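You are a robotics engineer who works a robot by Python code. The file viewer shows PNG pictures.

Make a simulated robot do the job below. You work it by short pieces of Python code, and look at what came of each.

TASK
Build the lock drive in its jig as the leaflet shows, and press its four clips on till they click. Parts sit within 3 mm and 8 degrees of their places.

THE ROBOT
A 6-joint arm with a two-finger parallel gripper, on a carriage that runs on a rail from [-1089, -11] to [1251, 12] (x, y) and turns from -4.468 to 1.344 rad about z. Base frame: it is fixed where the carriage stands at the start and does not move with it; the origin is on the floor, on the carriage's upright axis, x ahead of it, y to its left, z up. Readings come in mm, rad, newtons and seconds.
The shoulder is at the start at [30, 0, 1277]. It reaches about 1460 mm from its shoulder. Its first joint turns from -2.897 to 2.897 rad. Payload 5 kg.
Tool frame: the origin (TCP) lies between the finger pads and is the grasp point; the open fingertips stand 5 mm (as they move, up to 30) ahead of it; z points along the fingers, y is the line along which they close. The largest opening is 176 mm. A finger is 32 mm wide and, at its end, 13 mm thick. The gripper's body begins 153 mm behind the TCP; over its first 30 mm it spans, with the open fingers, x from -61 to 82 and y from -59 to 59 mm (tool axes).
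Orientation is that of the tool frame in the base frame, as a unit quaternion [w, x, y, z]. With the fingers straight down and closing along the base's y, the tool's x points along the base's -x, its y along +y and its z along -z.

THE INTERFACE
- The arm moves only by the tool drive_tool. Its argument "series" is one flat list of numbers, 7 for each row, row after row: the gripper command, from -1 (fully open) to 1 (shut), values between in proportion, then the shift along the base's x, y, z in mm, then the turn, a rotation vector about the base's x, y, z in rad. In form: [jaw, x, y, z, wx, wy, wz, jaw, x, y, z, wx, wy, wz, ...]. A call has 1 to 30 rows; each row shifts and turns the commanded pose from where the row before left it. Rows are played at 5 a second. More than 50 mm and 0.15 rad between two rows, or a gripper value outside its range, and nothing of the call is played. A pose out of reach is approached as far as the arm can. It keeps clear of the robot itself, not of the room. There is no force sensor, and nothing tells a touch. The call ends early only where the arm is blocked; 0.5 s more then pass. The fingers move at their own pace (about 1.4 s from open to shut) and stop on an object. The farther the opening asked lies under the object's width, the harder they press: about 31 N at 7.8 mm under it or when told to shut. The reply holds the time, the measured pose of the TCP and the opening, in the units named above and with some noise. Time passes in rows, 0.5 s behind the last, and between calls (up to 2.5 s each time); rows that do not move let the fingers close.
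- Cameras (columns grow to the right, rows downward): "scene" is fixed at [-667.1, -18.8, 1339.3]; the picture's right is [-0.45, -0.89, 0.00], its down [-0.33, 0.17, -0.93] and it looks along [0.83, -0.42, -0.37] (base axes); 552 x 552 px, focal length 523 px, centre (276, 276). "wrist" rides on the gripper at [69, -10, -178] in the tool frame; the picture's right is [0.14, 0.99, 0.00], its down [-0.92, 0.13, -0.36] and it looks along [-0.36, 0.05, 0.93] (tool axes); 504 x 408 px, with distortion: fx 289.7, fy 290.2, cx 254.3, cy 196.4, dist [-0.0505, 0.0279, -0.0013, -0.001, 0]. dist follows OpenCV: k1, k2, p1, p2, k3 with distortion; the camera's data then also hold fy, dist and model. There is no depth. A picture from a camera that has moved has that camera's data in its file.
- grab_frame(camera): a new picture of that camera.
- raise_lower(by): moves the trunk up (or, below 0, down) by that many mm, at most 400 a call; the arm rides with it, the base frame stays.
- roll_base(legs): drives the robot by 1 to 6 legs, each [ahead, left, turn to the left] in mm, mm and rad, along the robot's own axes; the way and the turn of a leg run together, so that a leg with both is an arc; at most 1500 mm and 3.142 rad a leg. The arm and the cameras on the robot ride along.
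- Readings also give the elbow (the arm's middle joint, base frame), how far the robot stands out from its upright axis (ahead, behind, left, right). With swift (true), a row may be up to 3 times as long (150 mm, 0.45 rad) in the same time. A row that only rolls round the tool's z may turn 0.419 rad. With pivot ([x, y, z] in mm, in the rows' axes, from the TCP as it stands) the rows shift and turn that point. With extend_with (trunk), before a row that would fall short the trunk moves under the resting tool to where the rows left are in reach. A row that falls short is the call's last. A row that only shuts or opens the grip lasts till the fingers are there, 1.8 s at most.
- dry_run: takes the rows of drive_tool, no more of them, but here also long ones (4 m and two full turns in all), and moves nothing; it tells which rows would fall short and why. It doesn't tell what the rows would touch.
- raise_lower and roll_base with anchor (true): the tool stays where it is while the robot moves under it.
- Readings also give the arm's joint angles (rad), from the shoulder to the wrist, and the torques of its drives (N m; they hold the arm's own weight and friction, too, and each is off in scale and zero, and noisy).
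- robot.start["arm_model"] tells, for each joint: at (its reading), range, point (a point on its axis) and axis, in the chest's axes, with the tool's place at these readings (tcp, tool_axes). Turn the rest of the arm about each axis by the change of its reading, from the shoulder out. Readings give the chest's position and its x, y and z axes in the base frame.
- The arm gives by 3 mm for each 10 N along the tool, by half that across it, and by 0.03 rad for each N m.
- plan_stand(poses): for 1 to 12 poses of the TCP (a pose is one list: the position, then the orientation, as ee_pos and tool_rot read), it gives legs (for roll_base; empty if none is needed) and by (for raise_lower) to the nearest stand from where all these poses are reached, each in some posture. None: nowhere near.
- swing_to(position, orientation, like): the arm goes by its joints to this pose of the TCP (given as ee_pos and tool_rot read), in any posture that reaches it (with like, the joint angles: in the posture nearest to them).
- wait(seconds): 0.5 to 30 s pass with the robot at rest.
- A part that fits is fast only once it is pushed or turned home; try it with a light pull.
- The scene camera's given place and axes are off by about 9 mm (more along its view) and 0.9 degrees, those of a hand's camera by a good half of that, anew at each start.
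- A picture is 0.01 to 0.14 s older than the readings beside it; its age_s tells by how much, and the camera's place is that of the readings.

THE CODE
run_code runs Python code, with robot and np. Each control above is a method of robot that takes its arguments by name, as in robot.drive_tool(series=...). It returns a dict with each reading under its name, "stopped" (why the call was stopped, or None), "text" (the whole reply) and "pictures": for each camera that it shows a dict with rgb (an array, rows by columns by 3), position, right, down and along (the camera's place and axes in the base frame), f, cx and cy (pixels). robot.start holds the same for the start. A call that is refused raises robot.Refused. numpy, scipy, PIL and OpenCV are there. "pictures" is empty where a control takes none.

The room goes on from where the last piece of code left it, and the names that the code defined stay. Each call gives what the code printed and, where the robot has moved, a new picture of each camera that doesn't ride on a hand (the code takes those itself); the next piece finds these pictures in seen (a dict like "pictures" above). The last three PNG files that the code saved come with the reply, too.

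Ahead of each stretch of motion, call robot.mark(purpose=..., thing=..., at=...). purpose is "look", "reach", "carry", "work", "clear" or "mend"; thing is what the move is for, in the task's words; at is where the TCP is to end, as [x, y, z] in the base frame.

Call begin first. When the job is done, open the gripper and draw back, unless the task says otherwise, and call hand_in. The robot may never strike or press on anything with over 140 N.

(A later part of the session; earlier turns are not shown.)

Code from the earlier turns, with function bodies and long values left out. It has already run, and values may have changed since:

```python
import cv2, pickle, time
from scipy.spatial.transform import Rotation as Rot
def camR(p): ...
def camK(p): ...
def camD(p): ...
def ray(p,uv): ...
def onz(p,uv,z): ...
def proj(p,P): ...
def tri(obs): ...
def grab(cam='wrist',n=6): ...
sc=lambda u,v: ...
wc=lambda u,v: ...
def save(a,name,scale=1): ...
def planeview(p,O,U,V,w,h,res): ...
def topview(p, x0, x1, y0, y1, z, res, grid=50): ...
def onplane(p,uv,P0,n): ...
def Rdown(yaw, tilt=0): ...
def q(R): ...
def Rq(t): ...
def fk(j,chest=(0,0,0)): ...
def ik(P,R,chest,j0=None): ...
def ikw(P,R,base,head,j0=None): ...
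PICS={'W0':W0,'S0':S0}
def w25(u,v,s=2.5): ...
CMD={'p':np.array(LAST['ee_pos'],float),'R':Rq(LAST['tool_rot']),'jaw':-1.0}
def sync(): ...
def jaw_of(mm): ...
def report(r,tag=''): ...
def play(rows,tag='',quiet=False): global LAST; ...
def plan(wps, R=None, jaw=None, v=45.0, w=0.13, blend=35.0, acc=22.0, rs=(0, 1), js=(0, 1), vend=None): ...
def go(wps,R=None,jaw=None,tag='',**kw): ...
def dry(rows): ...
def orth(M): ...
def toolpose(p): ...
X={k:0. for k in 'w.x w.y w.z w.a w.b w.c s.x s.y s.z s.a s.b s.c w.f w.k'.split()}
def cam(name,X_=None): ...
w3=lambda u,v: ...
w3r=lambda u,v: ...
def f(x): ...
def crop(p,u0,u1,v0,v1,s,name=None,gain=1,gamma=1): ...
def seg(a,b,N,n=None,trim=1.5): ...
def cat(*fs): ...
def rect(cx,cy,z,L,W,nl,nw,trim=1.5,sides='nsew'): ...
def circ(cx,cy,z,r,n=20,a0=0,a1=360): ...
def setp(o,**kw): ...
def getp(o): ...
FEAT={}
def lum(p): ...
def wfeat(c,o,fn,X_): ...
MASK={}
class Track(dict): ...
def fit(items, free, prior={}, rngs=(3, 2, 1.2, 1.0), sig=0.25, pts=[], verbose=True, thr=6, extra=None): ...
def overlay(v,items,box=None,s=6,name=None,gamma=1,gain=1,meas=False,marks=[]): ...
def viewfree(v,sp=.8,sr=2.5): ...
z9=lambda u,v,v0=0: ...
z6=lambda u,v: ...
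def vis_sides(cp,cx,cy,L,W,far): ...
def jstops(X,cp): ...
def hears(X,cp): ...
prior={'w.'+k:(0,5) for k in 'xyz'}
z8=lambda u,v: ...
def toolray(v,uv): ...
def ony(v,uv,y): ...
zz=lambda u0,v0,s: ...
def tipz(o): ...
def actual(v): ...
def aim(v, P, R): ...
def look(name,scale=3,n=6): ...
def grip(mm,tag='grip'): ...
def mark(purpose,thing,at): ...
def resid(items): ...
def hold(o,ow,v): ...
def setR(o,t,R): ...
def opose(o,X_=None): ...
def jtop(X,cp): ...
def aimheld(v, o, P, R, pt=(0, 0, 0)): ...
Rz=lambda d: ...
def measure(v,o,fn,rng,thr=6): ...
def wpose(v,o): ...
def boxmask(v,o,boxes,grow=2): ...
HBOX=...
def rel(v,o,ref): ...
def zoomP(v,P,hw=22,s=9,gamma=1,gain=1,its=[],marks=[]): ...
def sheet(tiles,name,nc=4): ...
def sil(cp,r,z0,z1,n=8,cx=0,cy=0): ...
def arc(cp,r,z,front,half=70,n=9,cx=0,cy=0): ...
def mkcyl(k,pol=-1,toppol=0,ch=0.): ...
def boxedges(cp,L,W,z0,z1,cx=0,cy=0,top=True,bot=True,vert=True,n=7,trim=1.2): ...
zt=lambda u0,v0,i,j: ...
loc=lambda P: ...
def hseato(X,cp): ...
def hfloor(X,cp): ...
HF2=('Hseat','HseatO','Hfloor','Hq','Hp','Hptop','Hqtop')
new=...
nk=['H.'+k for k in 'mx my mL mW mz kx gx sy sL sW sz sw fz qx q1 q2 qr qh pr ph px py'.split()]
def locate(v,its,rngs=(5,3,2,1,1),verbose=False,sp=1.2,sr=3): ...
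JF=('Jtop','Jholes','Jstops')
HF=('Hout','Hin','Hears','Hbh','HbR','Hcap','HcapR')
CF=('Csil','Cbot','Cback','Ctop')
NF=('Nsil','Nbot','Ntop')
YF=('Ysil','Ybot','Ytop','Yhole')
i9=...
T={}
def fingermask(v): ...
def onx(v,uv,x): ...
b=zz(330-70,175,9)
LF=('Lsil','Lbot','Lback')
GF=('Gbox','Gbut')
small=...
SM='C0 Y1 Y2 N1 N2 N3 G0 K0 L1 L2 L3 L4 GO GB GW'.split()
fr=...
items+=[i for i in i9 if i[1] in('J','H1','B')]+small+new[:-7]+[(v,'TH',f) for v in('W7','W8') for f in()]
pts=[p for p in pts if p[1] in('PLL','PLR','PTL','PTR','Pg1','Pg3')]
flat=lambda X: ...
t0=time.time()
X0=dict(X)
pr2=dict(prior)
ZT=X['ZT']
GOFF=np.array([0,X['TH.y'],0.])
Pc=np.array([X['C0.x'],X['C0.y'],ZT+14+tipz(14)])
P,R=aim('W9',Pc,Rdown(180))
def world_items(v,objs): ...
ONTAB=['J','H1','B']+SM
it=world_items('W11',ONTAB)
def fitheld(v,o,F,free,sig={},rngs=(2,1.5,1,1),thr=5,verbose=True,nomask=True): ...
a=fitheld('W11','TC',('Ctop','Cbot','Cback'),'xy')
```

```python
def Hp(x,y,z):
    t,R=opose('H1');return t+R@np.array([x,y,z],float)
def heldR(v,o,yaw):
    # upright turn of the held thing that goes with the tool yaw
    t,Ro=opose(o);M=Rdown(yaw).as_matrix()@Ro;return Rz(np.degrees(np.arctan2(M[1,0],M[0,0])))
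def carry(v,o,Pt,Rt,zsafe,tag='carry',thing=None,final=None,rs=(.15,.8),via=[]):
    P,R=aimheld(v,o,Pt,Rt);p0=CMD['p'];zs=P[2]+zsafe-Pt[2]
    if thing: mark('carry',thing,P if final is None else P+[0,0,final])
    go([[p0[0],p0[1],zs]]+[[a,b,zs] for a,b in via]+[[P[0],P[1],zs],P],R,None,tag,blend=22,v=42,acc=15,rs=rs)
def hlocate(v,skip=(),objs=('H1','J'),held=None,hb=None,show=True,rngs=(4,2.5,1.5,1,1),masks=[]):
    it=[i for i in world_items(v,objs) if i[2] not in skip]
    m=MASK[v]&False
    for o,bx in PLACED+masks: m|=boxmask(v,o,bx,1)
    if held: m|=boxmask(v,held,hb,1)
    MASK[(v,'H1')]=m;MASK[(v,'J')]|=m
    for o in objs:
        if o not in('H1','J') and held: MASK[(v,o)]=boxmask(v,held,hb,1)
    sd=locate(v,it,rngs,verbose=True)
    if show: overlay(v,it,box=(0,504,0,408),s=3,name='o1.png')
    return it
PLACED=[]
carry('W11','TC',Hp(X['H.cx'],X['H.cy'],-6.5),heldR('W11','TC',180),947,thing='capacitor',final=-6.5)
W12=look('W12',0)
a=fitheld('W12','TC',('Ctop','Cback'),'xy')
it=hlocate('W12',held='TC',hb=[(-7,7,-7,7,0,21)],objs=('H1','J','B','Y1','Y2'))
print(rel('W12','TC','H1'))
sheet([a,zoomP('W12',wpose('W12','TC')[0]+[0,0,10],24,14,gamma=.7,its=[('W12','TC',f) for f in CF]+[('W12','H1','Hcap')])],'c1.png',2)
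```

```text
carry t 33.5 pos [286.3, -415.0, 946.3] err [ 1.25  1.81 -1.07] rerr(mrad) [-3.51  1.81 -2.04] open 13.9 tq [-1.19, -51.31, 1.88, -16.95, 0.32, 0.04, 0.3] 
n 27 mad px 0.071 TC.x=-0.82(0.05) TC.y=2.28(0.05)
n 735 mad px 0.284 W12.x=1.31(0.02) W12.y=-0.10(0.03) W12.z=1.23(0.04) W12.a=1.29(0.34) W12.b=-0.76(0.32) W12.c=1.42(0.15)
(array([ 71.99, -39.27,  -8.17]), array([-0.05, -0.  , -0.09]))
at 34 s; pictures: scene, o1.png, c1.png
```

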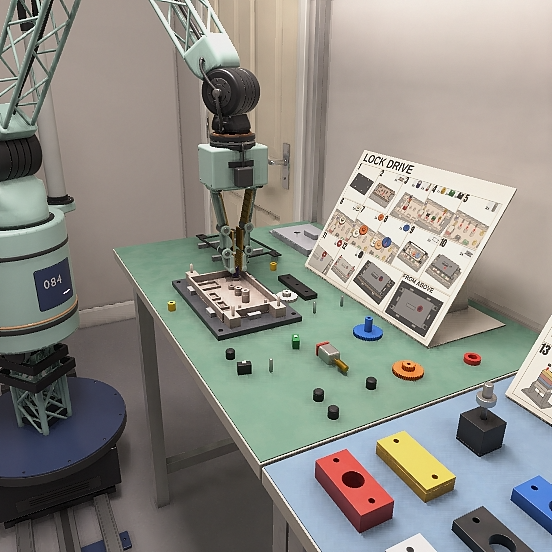

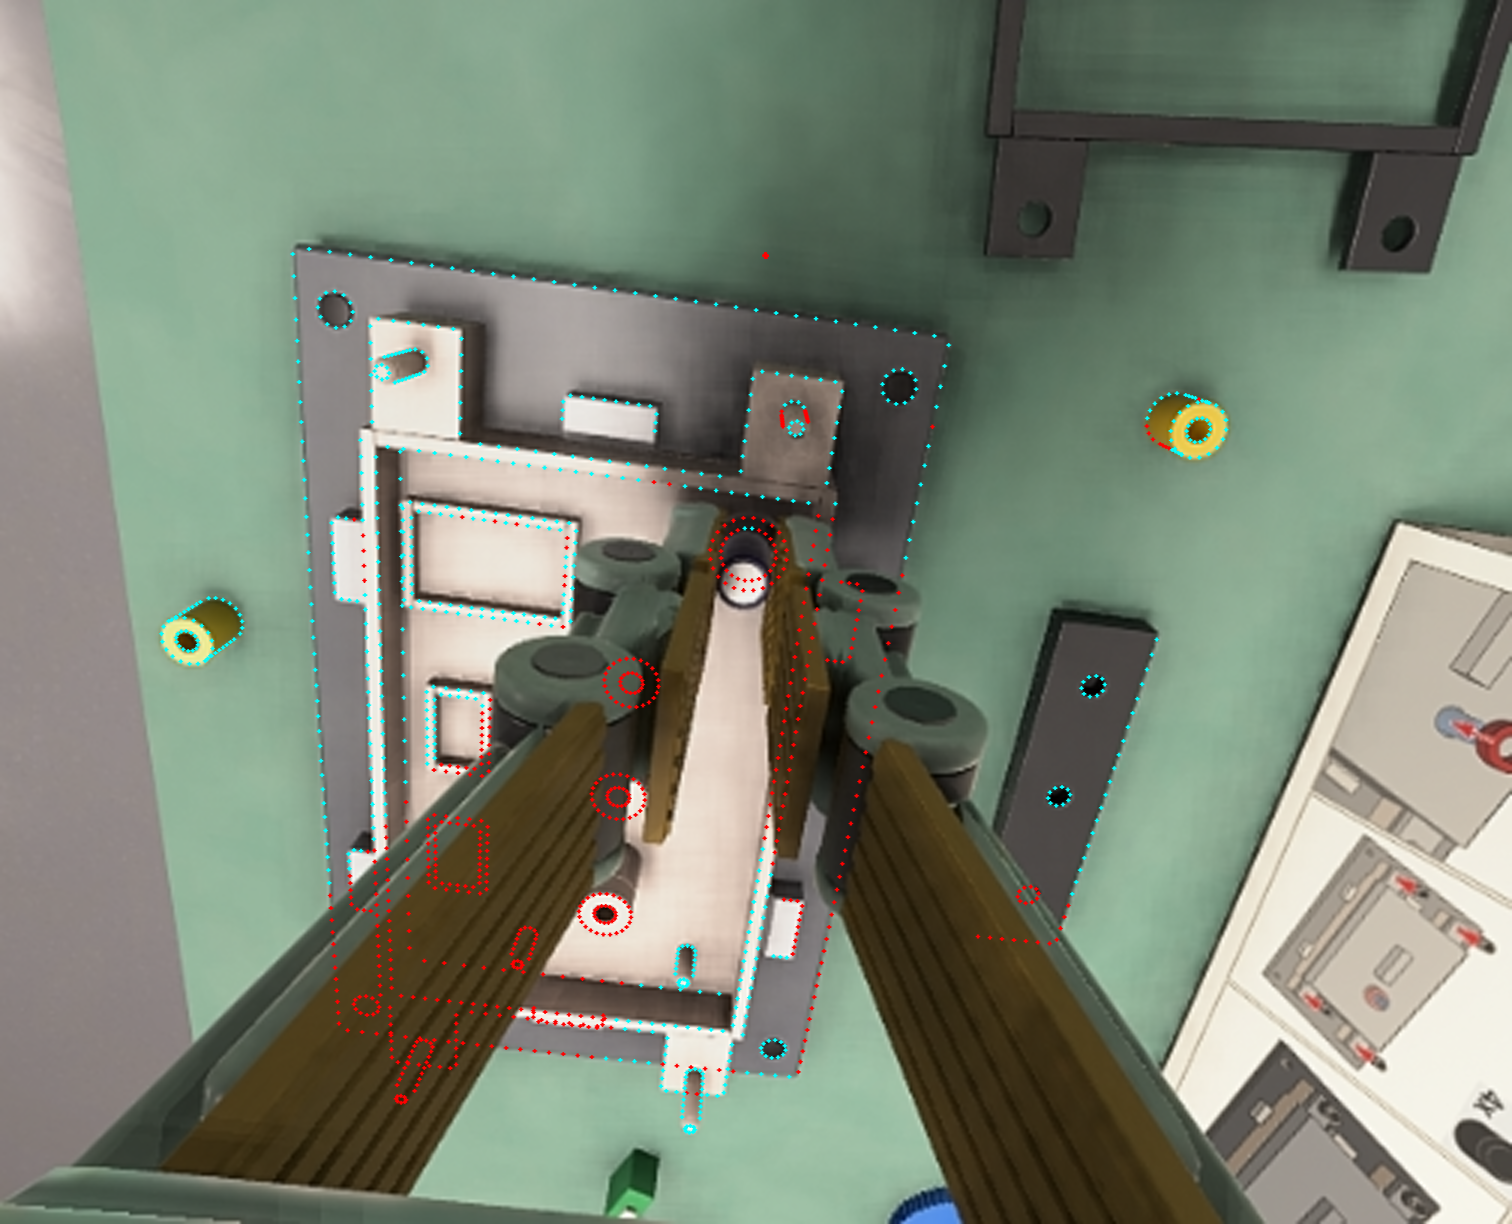

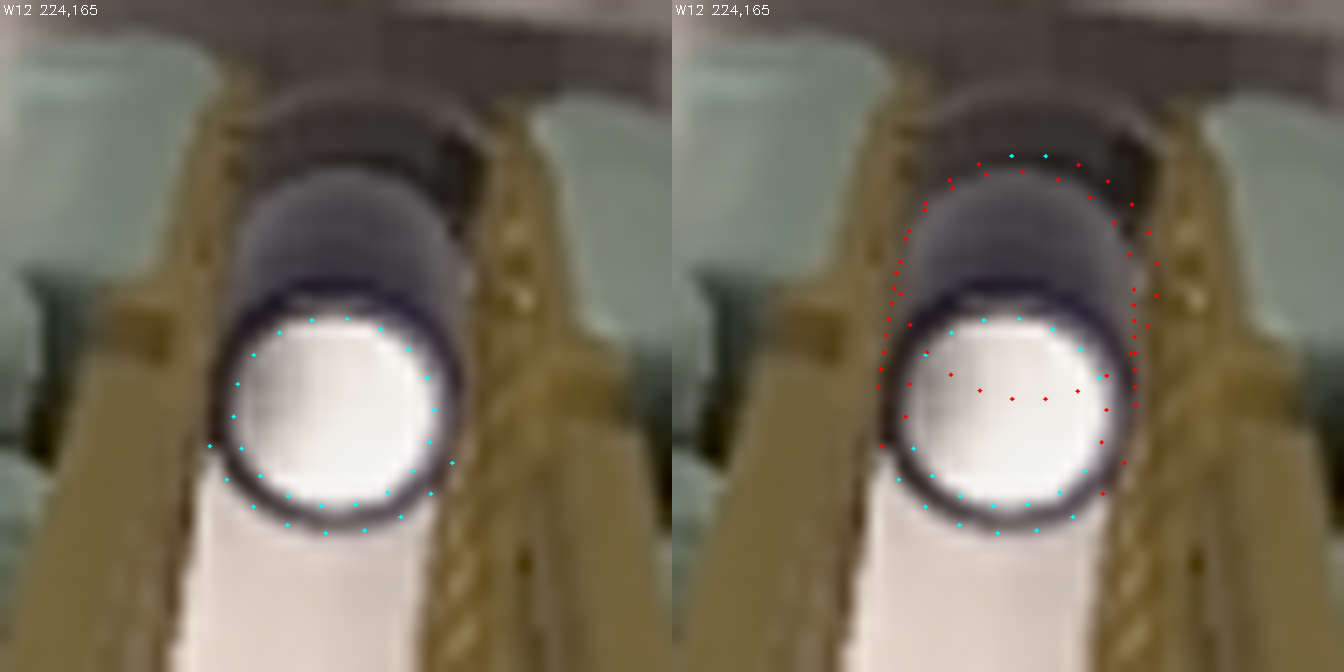

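```python
it10=world_items('W10',ONTAB+['C0'])
items+=it+it10;prior.update(viewfree('W12'));prior.update(viewfree('W10'))
fit(items,list(prior),prior,pts=pts,rngs=(1.2,1),extra=flat,verbose=('w.','J','H','W12','ZT'))
resid(it)
locate('W11',world_items('W11',ONTAB),(1.5,1));hold('TC','C0','W11');a=fitheld('W12','TC',('Ctop','Cback'),'xy');print(getp('TC'))
print(rel('W12','TC','H1'))
locate('W12',[i for i in it if i[1]=='H1'],(1.2,1),True);print(rel('W12','TC','H1'))
```

```text
n 8505 mad px 0.158 w.x=4.72(0.41) w.y=4.84(0.39) w.z=-1.73(0.62) w.a=0.74(0.80) w.b=9.29(0.82) w.c=-3.70(1.21) J.x=215.20(0.35) J.y=-377.60(0.34) J.z=890.23(0.56) J.t=0.65(0.06) J.L=270.28(0.24) J.W=170.27(0.16) J.hx=119.97(0.11) J.hy=73.99(0.07) J.hr=4.52(0.02) J.sh=11.03(0.05) J.sx=107.64(0.10) J.sy=72.71(0.07) J.sl=23.96(0.04) J.so=54.99(0.06) H0.x=492.77(0.38) H0.y=-323.36(0.36) H0.z=899.21(0.56) H0.t=1.75(0.06) H.L=189.86(0.17) H.W=119.80(0.11) H.w=3.76(0.01) H.ex=121.86(0.11) H.e0=35.09(0.04) H.e1=56.89(0.05) H.ez=0.04(0.05) H.px=113.00(0.10) H.py=46.00(0.04) H.b1x=30.08(0.05) H.b2x=-2.96(0.06) H.b3x=-38.88(0.05) H.by=-12.04(0.03) H.b1z=-7.47(0.21) H.b2z=0.83(0.17) H.b3z=9.36(0.10) H.bhr=3.21(0.02) H.bR=7.74(0.02) H.cx=72.04(0.07) H.cy=-40.09(0.06) H.cz=-9.75(0.17) H.cr=7.50(0.03) H.cR=10.42(0.03) J.hz=1.54(0.05) J.ch=1.29(0.04) H.mx=58.99(0.06) H.my=30.10(0.04) H.mL=26.12(0.05) H.mW=42.18(0.07) H.mz=-10.58(0.14) H.kx=5.11(0.06) H.gx=-39.85(0.07) H.sy=37.99(0.04) H.sL=23.97(0.06) H.sW=13.99(0.05) H.sz=-10.08(0.13) H.sw=2.32(0.02) H.fz=-15.66(0.06) H.qx=-74.04(0.07) H.q1=15.98(0.04) H.q2=-37.99(0.04) H.qr=2.93(0.02) H.qh=-2.05(0.09) H.pr=2.92(0.01) H.ph=19.92(0.06) H1.x=215.02(0.35) H1.y=-377.36(0.34) H1.z=911.10(0.56) H1.t=0.54(0.06) H.h=19.60(0.10) ZT=879.62(0.56) W12.x=1.25(0.28) W12.y=0.04(0.28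) W12.z=1.01(0.26) W12.a=-0.28(0.88) W12.b=-0.42(0.87) W12.c=1.41(0.79)
W12 H1 Hout 61 / 118 0.05 0.18 | W12 H1 Hin 82 / 146 0.00 0.24 | W12 H1 Hears 58 / 80 0.02 0.18 | W12 H1 Hseat 58 / 102 0.00 0.40 | W12 H1 HseatO 59 / 102 0.08 0.33 | W12 H1 Hfloor 20 / 80 -0.11 0.19 | W12 H1 Hq 15 / 30 -0.17 0.14 | W12 H1 Hp 46 / 84 -0.07 0.20 | W12 H1 Hptop 24 / 32 0.12 0.34 | W12 H1 Hqtop 8 / 16 0.44 0.13 | W12 J Jtop 89 / 164 -0.00 0.23 | W12 J Jholes 36 / 48 0.00 0.19 | W12 J Jstops 34 / 84 -0.01 0.15 | W12 B Btop 20 / 31 -0.00 0.09 | W12 B Bholes 20 / 30 -0.02 0.14 | W12 Y1 Ysil 16 / 16 -0.08 0.27 | W12 Y1 Ybot 9 / 9 0.02 0.11 | W12 Y1 Ytop 18 / 18 0.02 0.11 | W12 Y1 Yhole 14 / 14 -0.06 0.08 | W12 Y2 Ysil 11 / 16 -0.12 0.44 | W12 Y2 Ybot 6 / 9 0.16 0.10 | W12 Y2 Ytop 18 / 18 -0.01 0.10 | W12 Y2 Yhole 14 / 14 0.12 0.11 | 
n 27 mad px 0.067 TC.x=-0.70(0.05) TC.y=2.16(0.05)
{'x': np.float64(-0.7), 'y': np.float64(2.16), 'z': np.float64(42.83), 'a': np.float64(-0.05), 'b': np.float64(-0.36), 't': np.float64(0.31)}
(array([ 72.04, -39.35,  -7.84]), array([-0.13, -0.01, -0.1 ]))
n 432 mad px 0.223 W12.x=1.25(0.03) W12.y=0.08(0.05) W12.z=1.02(0.12) W12.a=-0.97(1.02) W12.b=-0.30(0.66) W12.c=1.55(0.23)
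(array([ 72.03, -39.34,  -7.83]), array([-0.17, -0.  , -0.1 ]))
at 34 s; pictures: none, as the robot has not moved
```

```python
def insert(v,o,Pt,Rt=None,first=0.6,step=2.,tag='insert',nlat=1):
    if Rt is None: Rt=Rot.from_matrix(wpose(v,o)[1])
    P,R=aimheld(v,o,Pt,Rt);d=P-CMD['p'];rv=(R*CMD['R'].inv()).as_rotvec();j=CMD['jaw']
    n=max(1,int(np.ceil(abs(d[2]+first)/step)))
    rows=[[j,d[0]/nlat,d[1]/nlat,-first/nlat,*(rv/nlat)]]*nlat+[[j,0,0,(d[2]+first)/n,0,0,0]]*n
    print('shift',d,'turn',rv*1000);return play(rows,tag)
insert('W12','TC',Hp(X['H.cx'],X['H.cy'],-12.8),first=.3,step=1.6)
W13=look('W13',0)
a=fitheld('W13','TC',('Ctop','Cback'),'xy')
it=hlocate('W13',held='TC',hb=[(-7,7,-7,7,0,21)],objs=('H1','J','B','Y1','Y2'),show=False)
print(rel('W13','TC','H1'))
sheet([a,zoomP('W13',wpose('W13','TC')[0]+[0,0,10],24,14,gamma=.7,its=[('W13','TC',f) for f in CF]+[('W13','H1','Hcap')])],'c1.png',2)
```

```text
shift [ 0.01 -0.75 -4.97] turn [-0. -0.  0.]
insert t 34.6 pos [287.1, -416.0, 941.4] err [ 2.04  1.56 -1.01] rerr(mrad) [-3.51  1.81 -2.04] open 13.9 tq [-0.23, -51.21, 1.79, -16.3, 0.44, -0.06, 0.23] 
n 27 mad px 0.084 TC.x=-0.71(0.05) TC.y=2.15(0.05)
n 736 mad px 0.156 W13.x=0.26(0.02) W13.y=0.83(0.03) W13.z=-0.04(0.03) W13.a=1.47(0.32) W13.b=1.33(0.29) W13.c=0.68(0.14)
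(array([ 71.81, -39.64, -11.63]), array([-0.13, -0.02, -0.09]))
at 35 s; pictures: scene, c1.png
```

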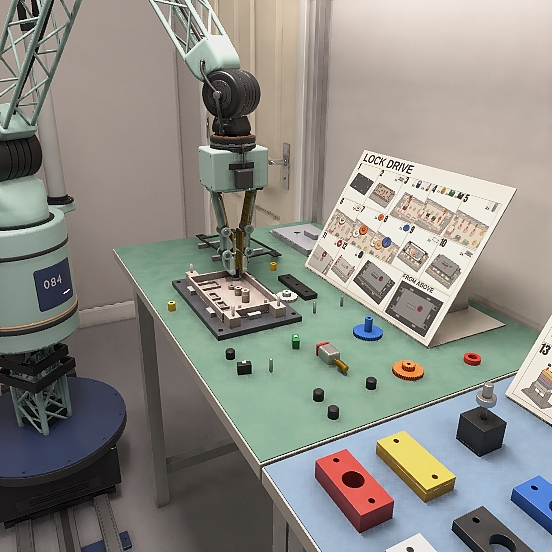

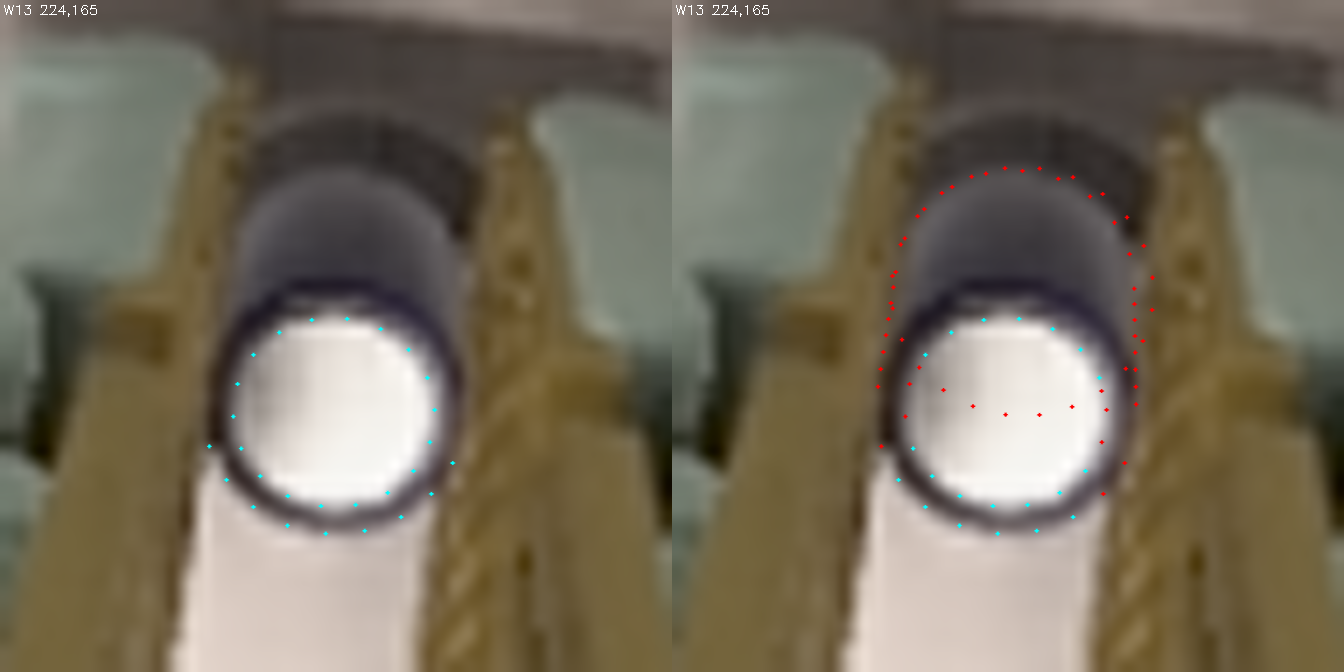

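```python
play([[CMD['jaw'],.15,-.4,-1.2,0,0,0]],'deeper')
mark('clear','capacitor',CMD['p']+[0,0,50])
grip(22,'release')
W14=look('W14',0)
it=hlocate('W14',objs=('H1','J','B','Y1','Y2'),show=False)
def inH(o,x,y,z,t=0):
    P=Hp(x,y,z);setp(o,x=P[0],y=P[1],z=P[2],t=X['H1.t']+t,a=0,b=0)
def checkpart(v,o,F,free,sig={},hw=24,gamma=.7):
    a=fitheld(v,o,F,free,sig);print('in housing',*rel(v,o,'H1'));return a
inH('C1',72,-40,-16)
a=checkpart('W14','C1',('Ctop','Cback'),'xyz',dict(x=.3,y=.3,z=3))
sheet([a,zoomP('W14',wpose('W14','C1')[0]+[0,0,10],24,14,gamma=.7)],'c1.png',2)
```

```text
deeper t 35.1 pos [286.1, -418.3, 940.2] err [ 0.89 -0.34 -1.01] rerr(mrad) [ 0.5  -0.19 -0.05] open 13.9 tq [-0.94, -51.64, 1.95, -16.45, 0.46, -0.03, 0.26] 
release t 35.9 pos [286.2, -418.3, 940.6] err [ 0.99 -0.34 -0.61] rerr(mrad) [-3.5  -0.19 -0.04] open 21.9 tq [-1.04, -50.5, 1.87, -16.61, 0.39, 0.04, 0.26] 
n 742 mad px 0.162 W14.x=0.52(0.02) W14.y=-0.42(0.03) W14.z=0.75(0.03) W14.a=-0.55(0.32) W14.b=-0.34(0.29) W14.c=0.99(0.14)
n 27 mad px 0.095 C1.x=287.42(0.26) C1.y=-417.07(0.06) C1.z=897.60(0.67)
in housing [ 72.02 -40.39 -13.5 ] [0. 0. 0.]
at 36 s; pictures: scene, c1.png
```

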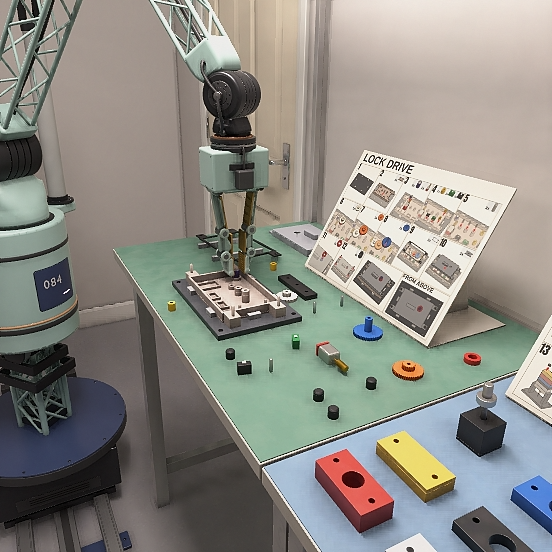

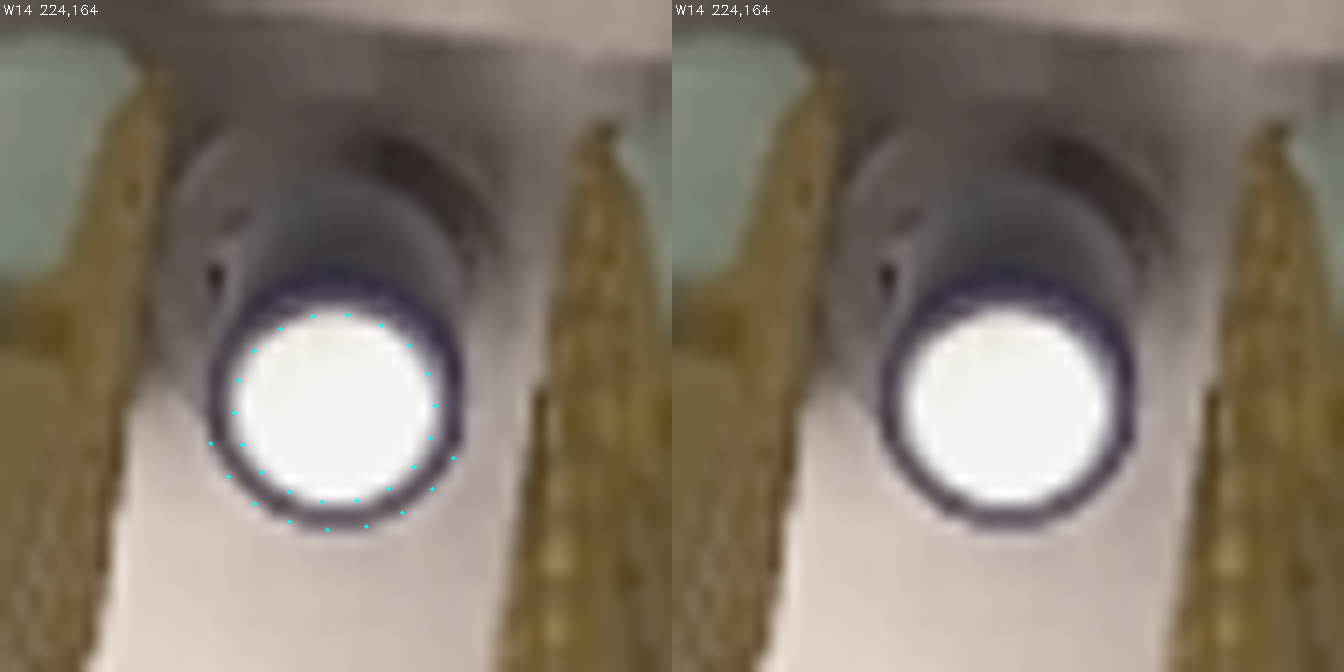

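```python
print(rel('W14','TC','H1'))
a=lambda u,v:np.array((40+(u-720+.5)/5-.5,292+(v-360+.5)/5-.5));c2=cam('W2');cs=cam('S0')
b=lambda u,v:np.array((293+(u-1080+.5)/5-.5,318+(v-360+.5)/5-.5))
print(onz(c2,a(922,464),ZT),onz(c2,a(980,509),ZT))
print(tri([(c2,a(942,563)),(cs,b(1260,480))]),tri([(c2,a(875,612)),(cs,b(1311,529))]),tri([(c2,a(820,573)),(cs,b(1262,540))]),tri([(c2,a(884,511)),(cs,b(1197,492))]))
print(tri([(c2,a(793,628)),(cs,b(1346,612)),(cam('W10'),w3(553,948))]))
sheet([zoomP('W2',[-70,-437,890],36,10),zoomP('S0',[-70,-437,890],24,15),zoomP('W1',[-70,-437,890],24,15),zoomP('W10',[-90,-437,890],36,10)],'c1.png',2)
```

```text
(array([ 71.43, -40.5 , -12.42]), array([-0.16, -0.01, -0.09]))
[ -35.17 -424.91  879.67] [ -35.99 -447.77  879.67]
(array([ -37.08, -447.81,  900.47]), [array([-0., -0.]), array([ 0., -0.])]) (array([ -70.1 , -446.53,  899.74]), [array([-0., -0.]), array([ 0., -0.])]) (array([ -69.93, -426.93,  900.16]), [array([0.2, 0.6]), array([-0.5,  0.3])]) (array([ -34.33, -424.6 ,  900.14]), [array([0.1, 0.2]), array([-0.2,  0.1])])
(array([-106.32, -436.15,  891.9 ]), [array([0.3, 0.1]), array([-0.1,  0.1]), array([-0.4,  0.1])])
at 36 s; pictures: c1.png
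```

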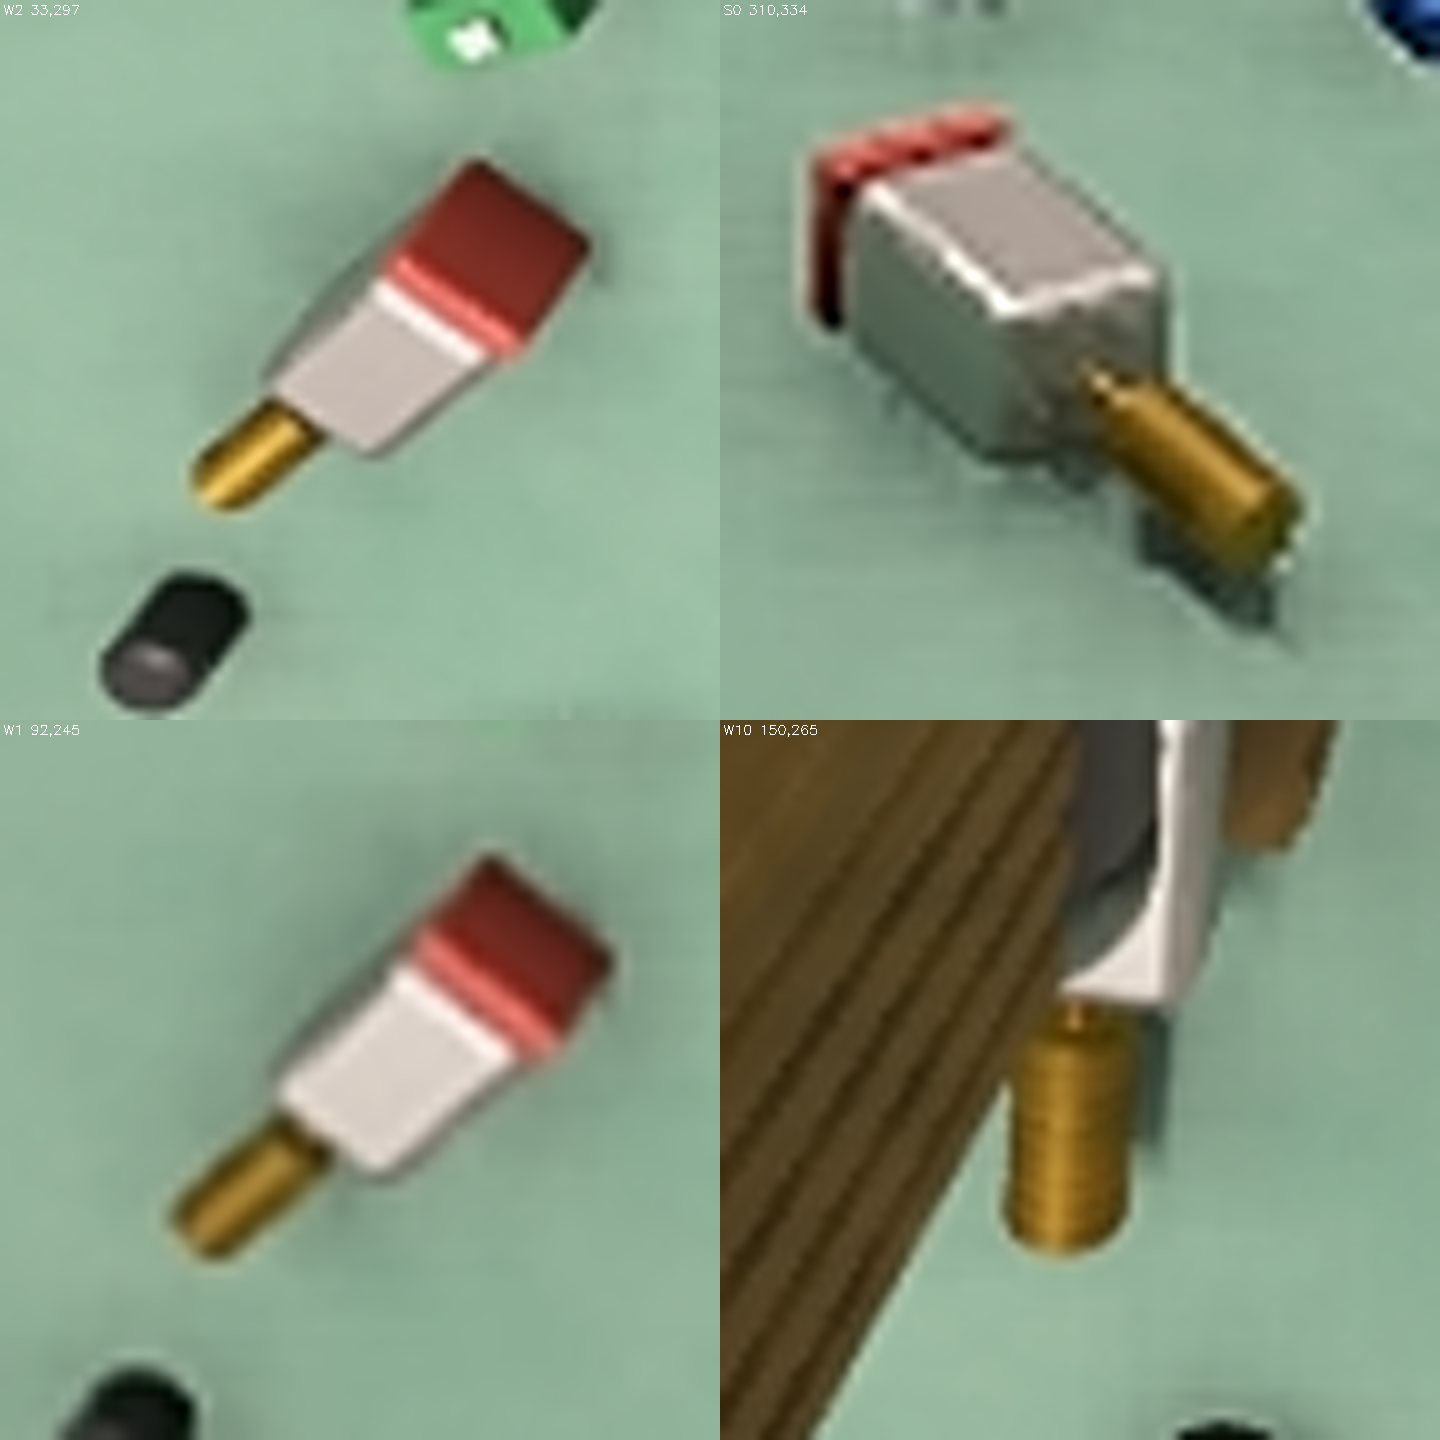

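```python
def approach(Pg,yaw,op,thing,zsafe=985,above=40,js=(.25,.85),rs=(.12,.85),via=[]):
    R=Rdown(yaw);Pp=np.array(Pg,float)+[0,0,above]-R.apply(GOFF);p0=CMD['p'];zs=max(zsafe,Pp[2]+12)
    mark('reach',thing,Pg)
    go([[p0[0],p0[1],zs]]+[[a,b,zs] for a,b in via]+[[Pp[0],Pp[1],zs],Pp],R,jaw_of(op),'above '+thing,blend=26,js=js,rs=rs,acc=18)
Pg=np.array([-57.5,-436.3,ZT+10+tipz(24)])
approach(Pg,180,44,'motor',above=36)
W15=look('W15',3)
PICS['S2']=grab('scene',10)
it=hlocate('W15',objs=ONTAB,show=False)
sheet([zoomP('W15',[-60,-437,890],36,10),zoomP('S2',Hp(72,-40,0),18,20,its=[('S2','C1',f) for f in('Ctop','Cback','Csil')]+[('S2','H1','Hout')])],'c1.png',2)
```

```text
above motor t 39.3 pos [-54.3, -431.5, 954.3] err [ 3.2  2.6 -0.9] rerr(mrad) [-2. -0. -4.] open 44.0 tq [-0.62, -74.81, 1.74, -22.98, 0.42, -0.03, 0.3] 
n 254 mad px 0.212 W15.x=0.43(0.07) W15.y=1.05(0.09) W15.z=-1.09(0.09) W15.a=1.47(1.03) W15.b=-0.60(1.00) W15.c=0.19(0.29)
at 39 s; pictures: scene, W15.png, c1.png
```

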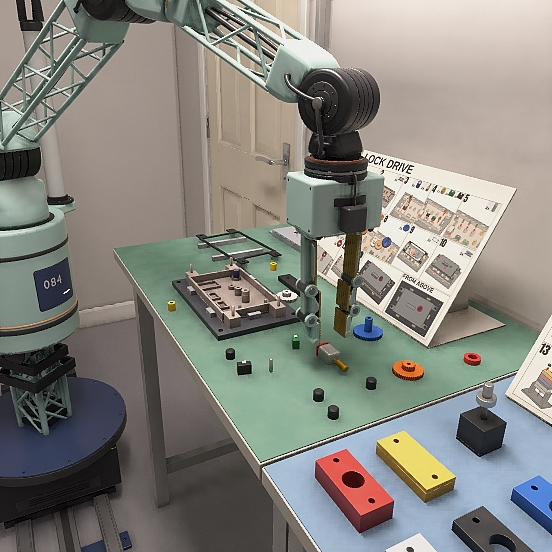

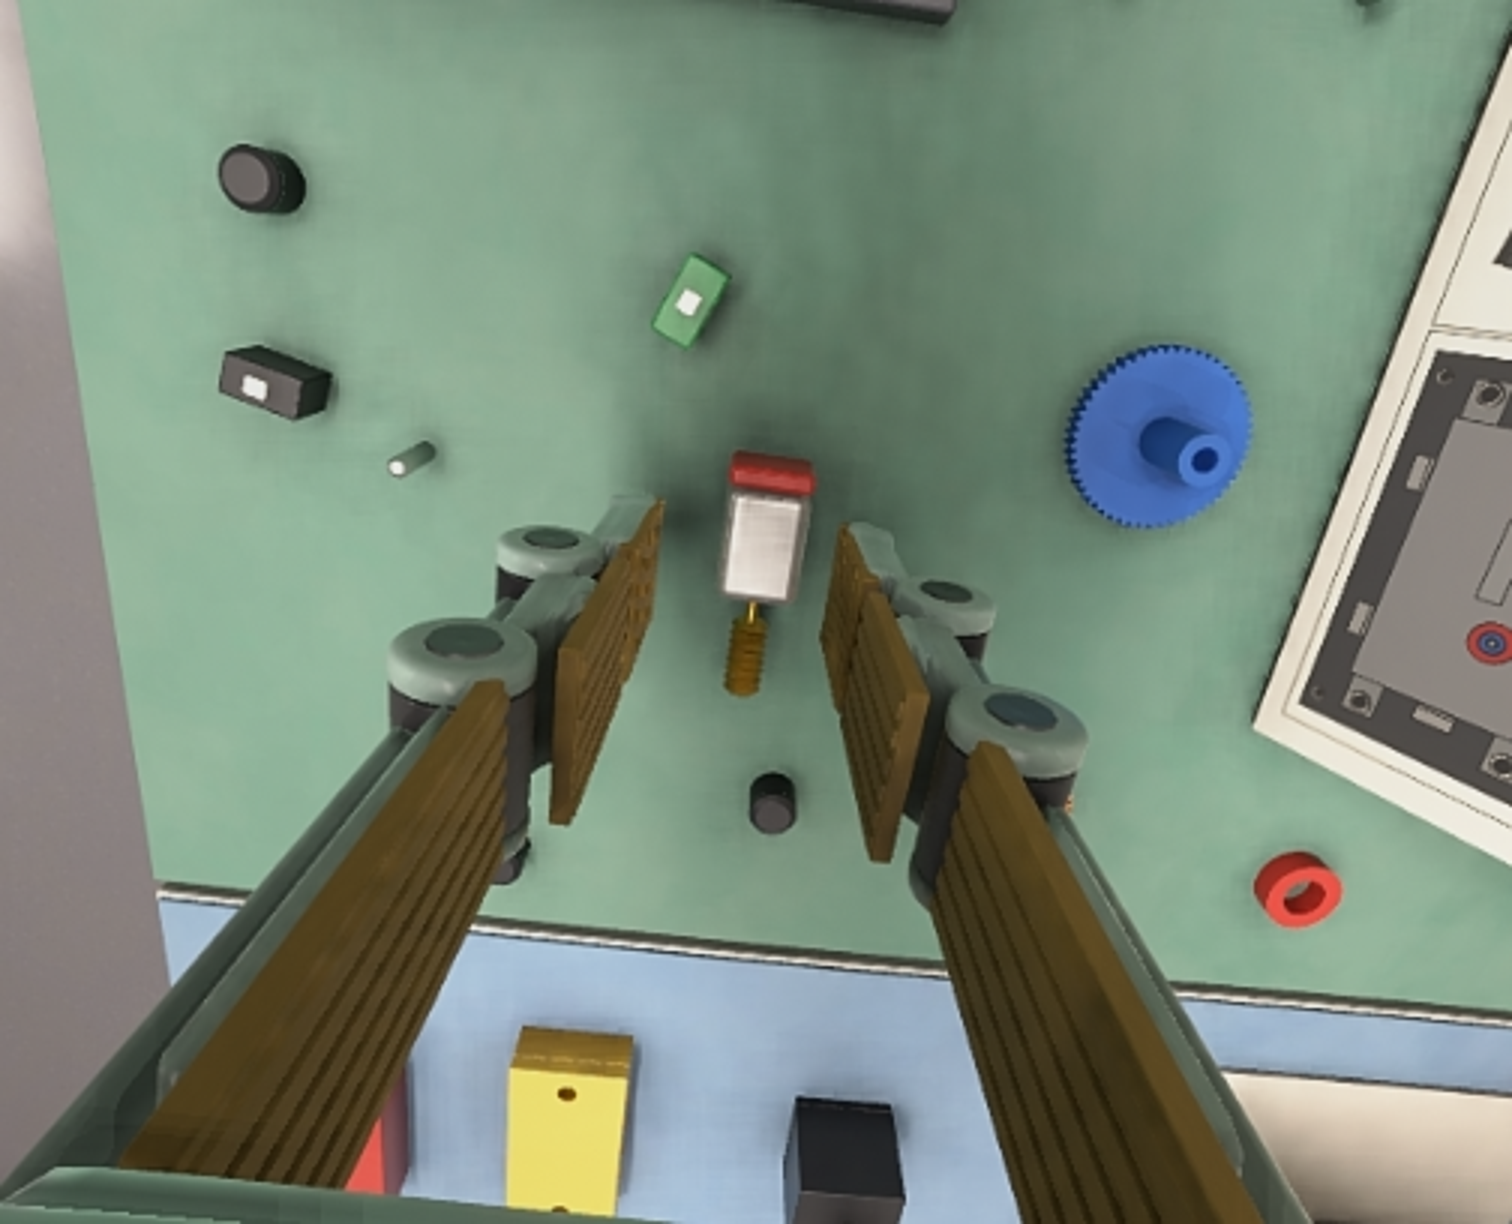

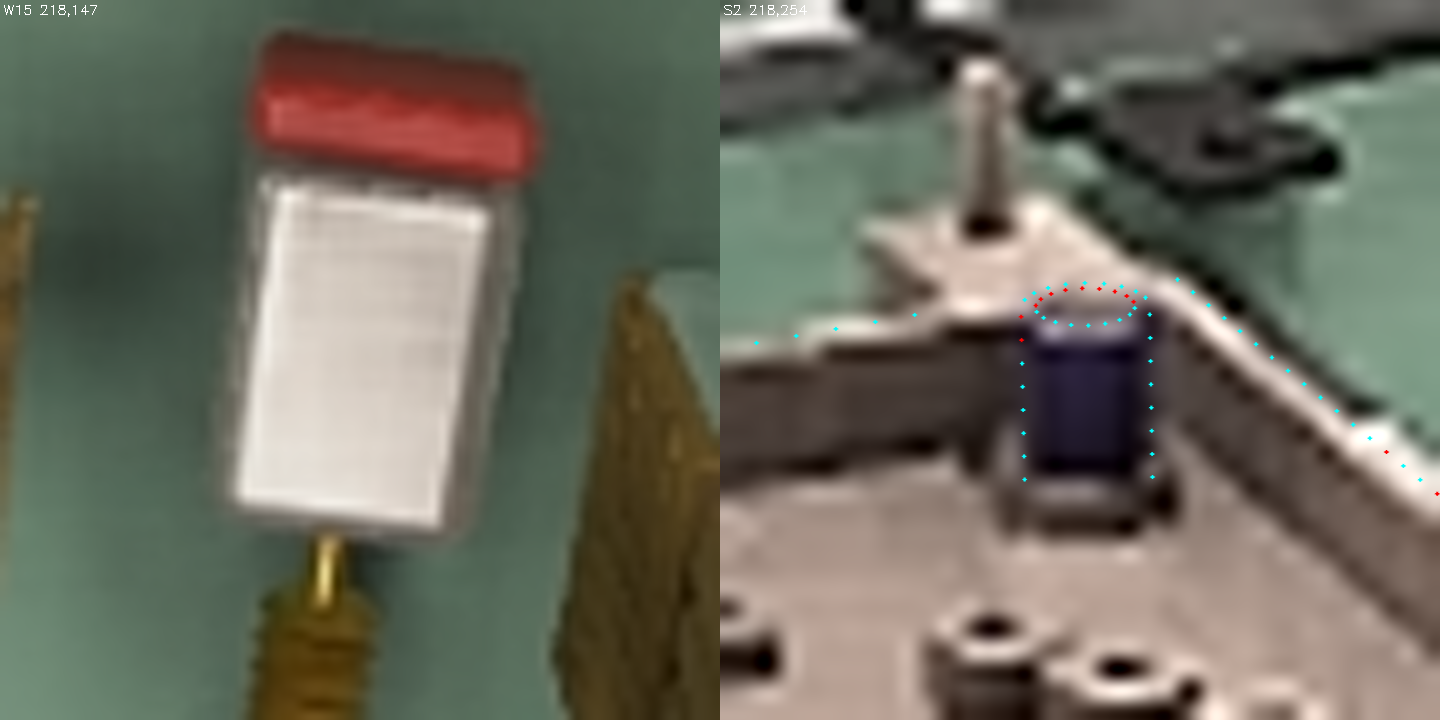

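```python
inH('C1',71.8,-40.3,-15.8);PLACED.append(('C1',[(-7,7,-7,7,0,21)]))
setp('M0',x=-55,y=-436.3,z=ZT,t=0);setp('M',h=20,xa=-17.5,xb=10.5,tw=8.8,W=24,xf=-20,wr=5,wz=10,cz=18.5,cb=1)
def hid(e,ok): return e if ok else (e[0]+[0,0,1e5],e[1],e[2])
FEAT['Mtop']=(lambda X,cp:rect((X['M.xa']+X['M.xb'])/2,0,X['M.h'],X['M.xb']-X['M.xa'],2*X['M.tw'],10,7,2,'nsw'),1)
FEAT['Mrear']=(lambda X,cp:hid(seg([20,-10,0],[20,10,0],[1,0,0],8,1),cp[0]>25),-1)
FEAT['Mrtop']=(lambda X,cp:seg([20-.4,-10,X['M.h']-.4],[20-.4,10,X['M.h']-.4],[1,0,0],8,1),0)
FEAT['Mcap']=(lambda X,cp:cat(*[hid(seg([19.6,b*X['M.W']/2,2],[19.6,b*X['M.W']/2,17],[0,b,0],6,0),cp[0]>120) for b in(-1,1)]),0)
FEAT['Mfront']=(lambda X,cp:hid(seg([X['M.xf'],-8,0.5],[X['M.xf'],8,0.5],[-1,0,0],6,0),cp[0]<-25),-1)
def worm(X,cp):
    d=np.hypot(cp[1],cp[2]-X['M.wz']);ph=np.arctan2(cp[2]-X['M.wz'],cp[1]);da=np.arccos(X['M.wr']/d);o=[]
    for s_ in(-1,1):
        N=np.array([0,np.cos(ph+s_*da),np.sin(ph+s_*da)]);b=X['M.wr']*N+[0,0,X['M.wz']];o.append(seg(b+[-50,0,0],b+[-32,0,0],N,10,0))
    return cat(*o)
FEAT['Mworm']=(worm,0)
MF=('Mtop','Mrear','Mrtop','Mcap','Mfront','Mworm')
itm=[(v,'M0',f) for v in('W1','W2','W15','S0') for f in MF]+[('W7','M0',f) for f in('Mrear','Mcap')]+[(v,'M0','Mworm') for v in('W9','W10')]
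fr=['M0.x','M0.y','M0.t']+['M.'+k for k in 'h xa xb tw W xf wr wz'.split() if k!='xb']
fit(itm,fr,{k:(X[k],2) for k in fr},rngs=(2.5,1.5,1,1))
sheet([zoomP(v,[-65,-437,890],hw,360//hw,its=itm) for v,hw in(('W2',36),('S0',24),('W1',24),('W15',45))],'c1.png',2)
```

```text
n 278 mad px 0.154 M0.x=-54.52(0.08) M0.y=-436.00(0.04) M0.t=0.31(0.08) M.h=19.93(0.08) M.xa=-16.72(0.13) M.tw=8.99(0.04) M.W=23.67(0.19) M.xf=-23.81(0.39) M.wr=5.49(0.04) M.wz=10.72(0.15)
at 39 s; pictures: c1.png
```

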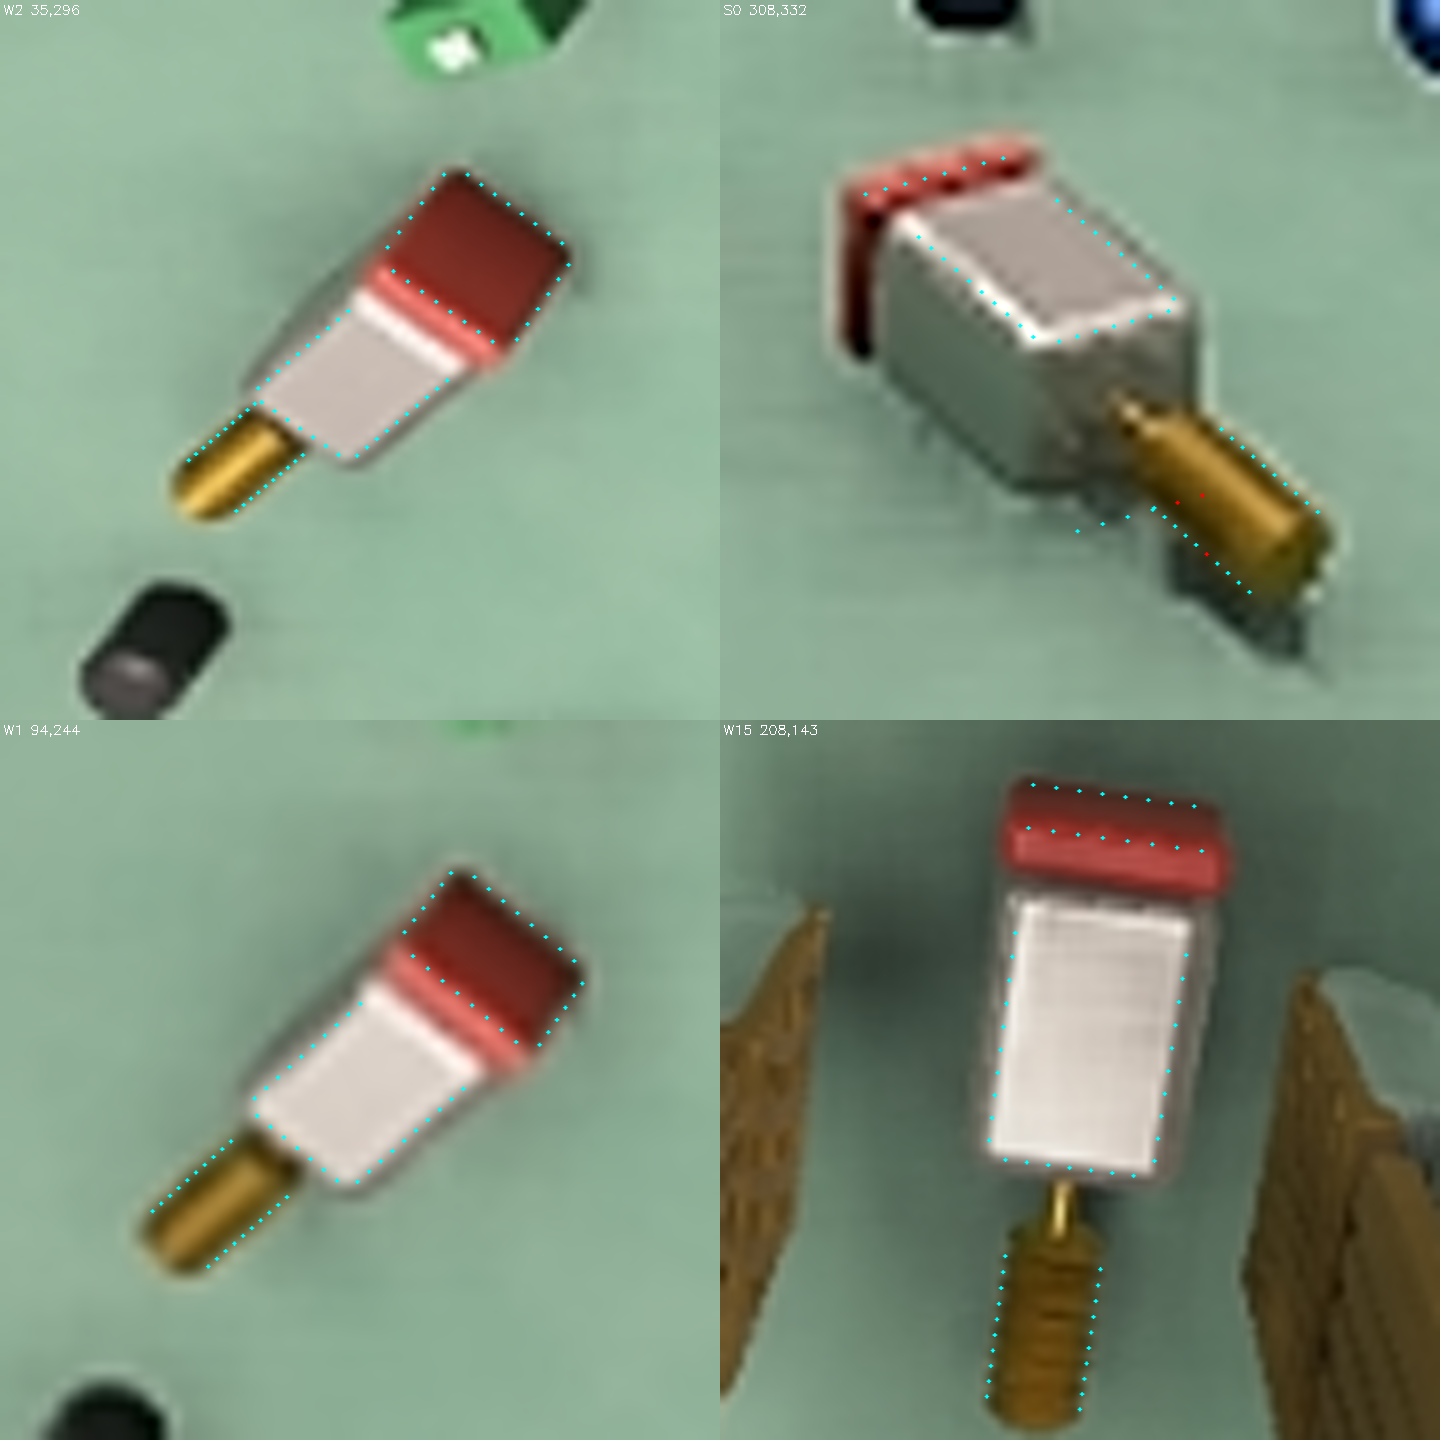

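```python
MF=('Mtop','Mrear','Mrtop','Mcap','Mworm');X['M.xf']=-20
def descend(v,Pg,yaw,op,close=None,tag='down'):
    P,R=aim(v,Pg,Rdown(yaw));d=CMD['p'][2]-P[2]
    rows=plan([P+[0,0,d*.45],P],R,jaw_of(op),v=15,acc=8,rs=(0,.55),js=(0,.55),blend=8)
    if close is not None: rows=np.r_[rows,[[jaw_of(op),0,0,0,0,0,0]],[[jaw_of(close),0,0,0,0,0,0]]]
    return play(rows,tag)
t,R=opose('M0');Pg=t+R@[-3,0,9+tipz(24)]
descend('W15',Pg,180+X['M0.t'],36,close=15)
W16=look('W16',0)
it=hlocate('W16',objs=ONTAB,show=False)
print(actual('W16')[0]-Pg)
hold('TM','M0','W16');print(getp('TM'))
a=fitheld('W16','TM',('Mtop','Mrear','Mrtop'),'xyt')
sheet([zoomP('W16',[-65,-437,890],45,8,its=[('W16','TM',f) for f in MF])],'c1.png',1)
```

```text
down t 41.3 pos [-58.8, -437.5, 919.6] err [1.55 1.24 0.41] rerr(mrad) [-5.87 -1.72 -4.47] open 24.0 tq [-1.01, -75.82, 1.98, -22.69, 0.44, -0.1, 0.25] 
n 256 mad px 0.254 W16.x=1.13(0.04) W16.y=-0.65(0.05) W16.z=-1.20(0.07) W16.a=-1.79(0.81) W16.b=-1.02(0.83) W16.c=0.76(0.25)
[-0.62 -2.32  0.98]
{'x': np.float64(3.5), 'y': np.float64(-0.3), 'z': np.float64(39.51), 'a': np.float64(0.25), 'b': np.float64(0.19), 't': np.float64(0.08)}
n 35 mad px 0.185 TM.x=4.02(0.07) TM.y=-0.73(0.06) TM.t=-0.27(0.39)
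at 41 s; pictures: scene, c1.png
```

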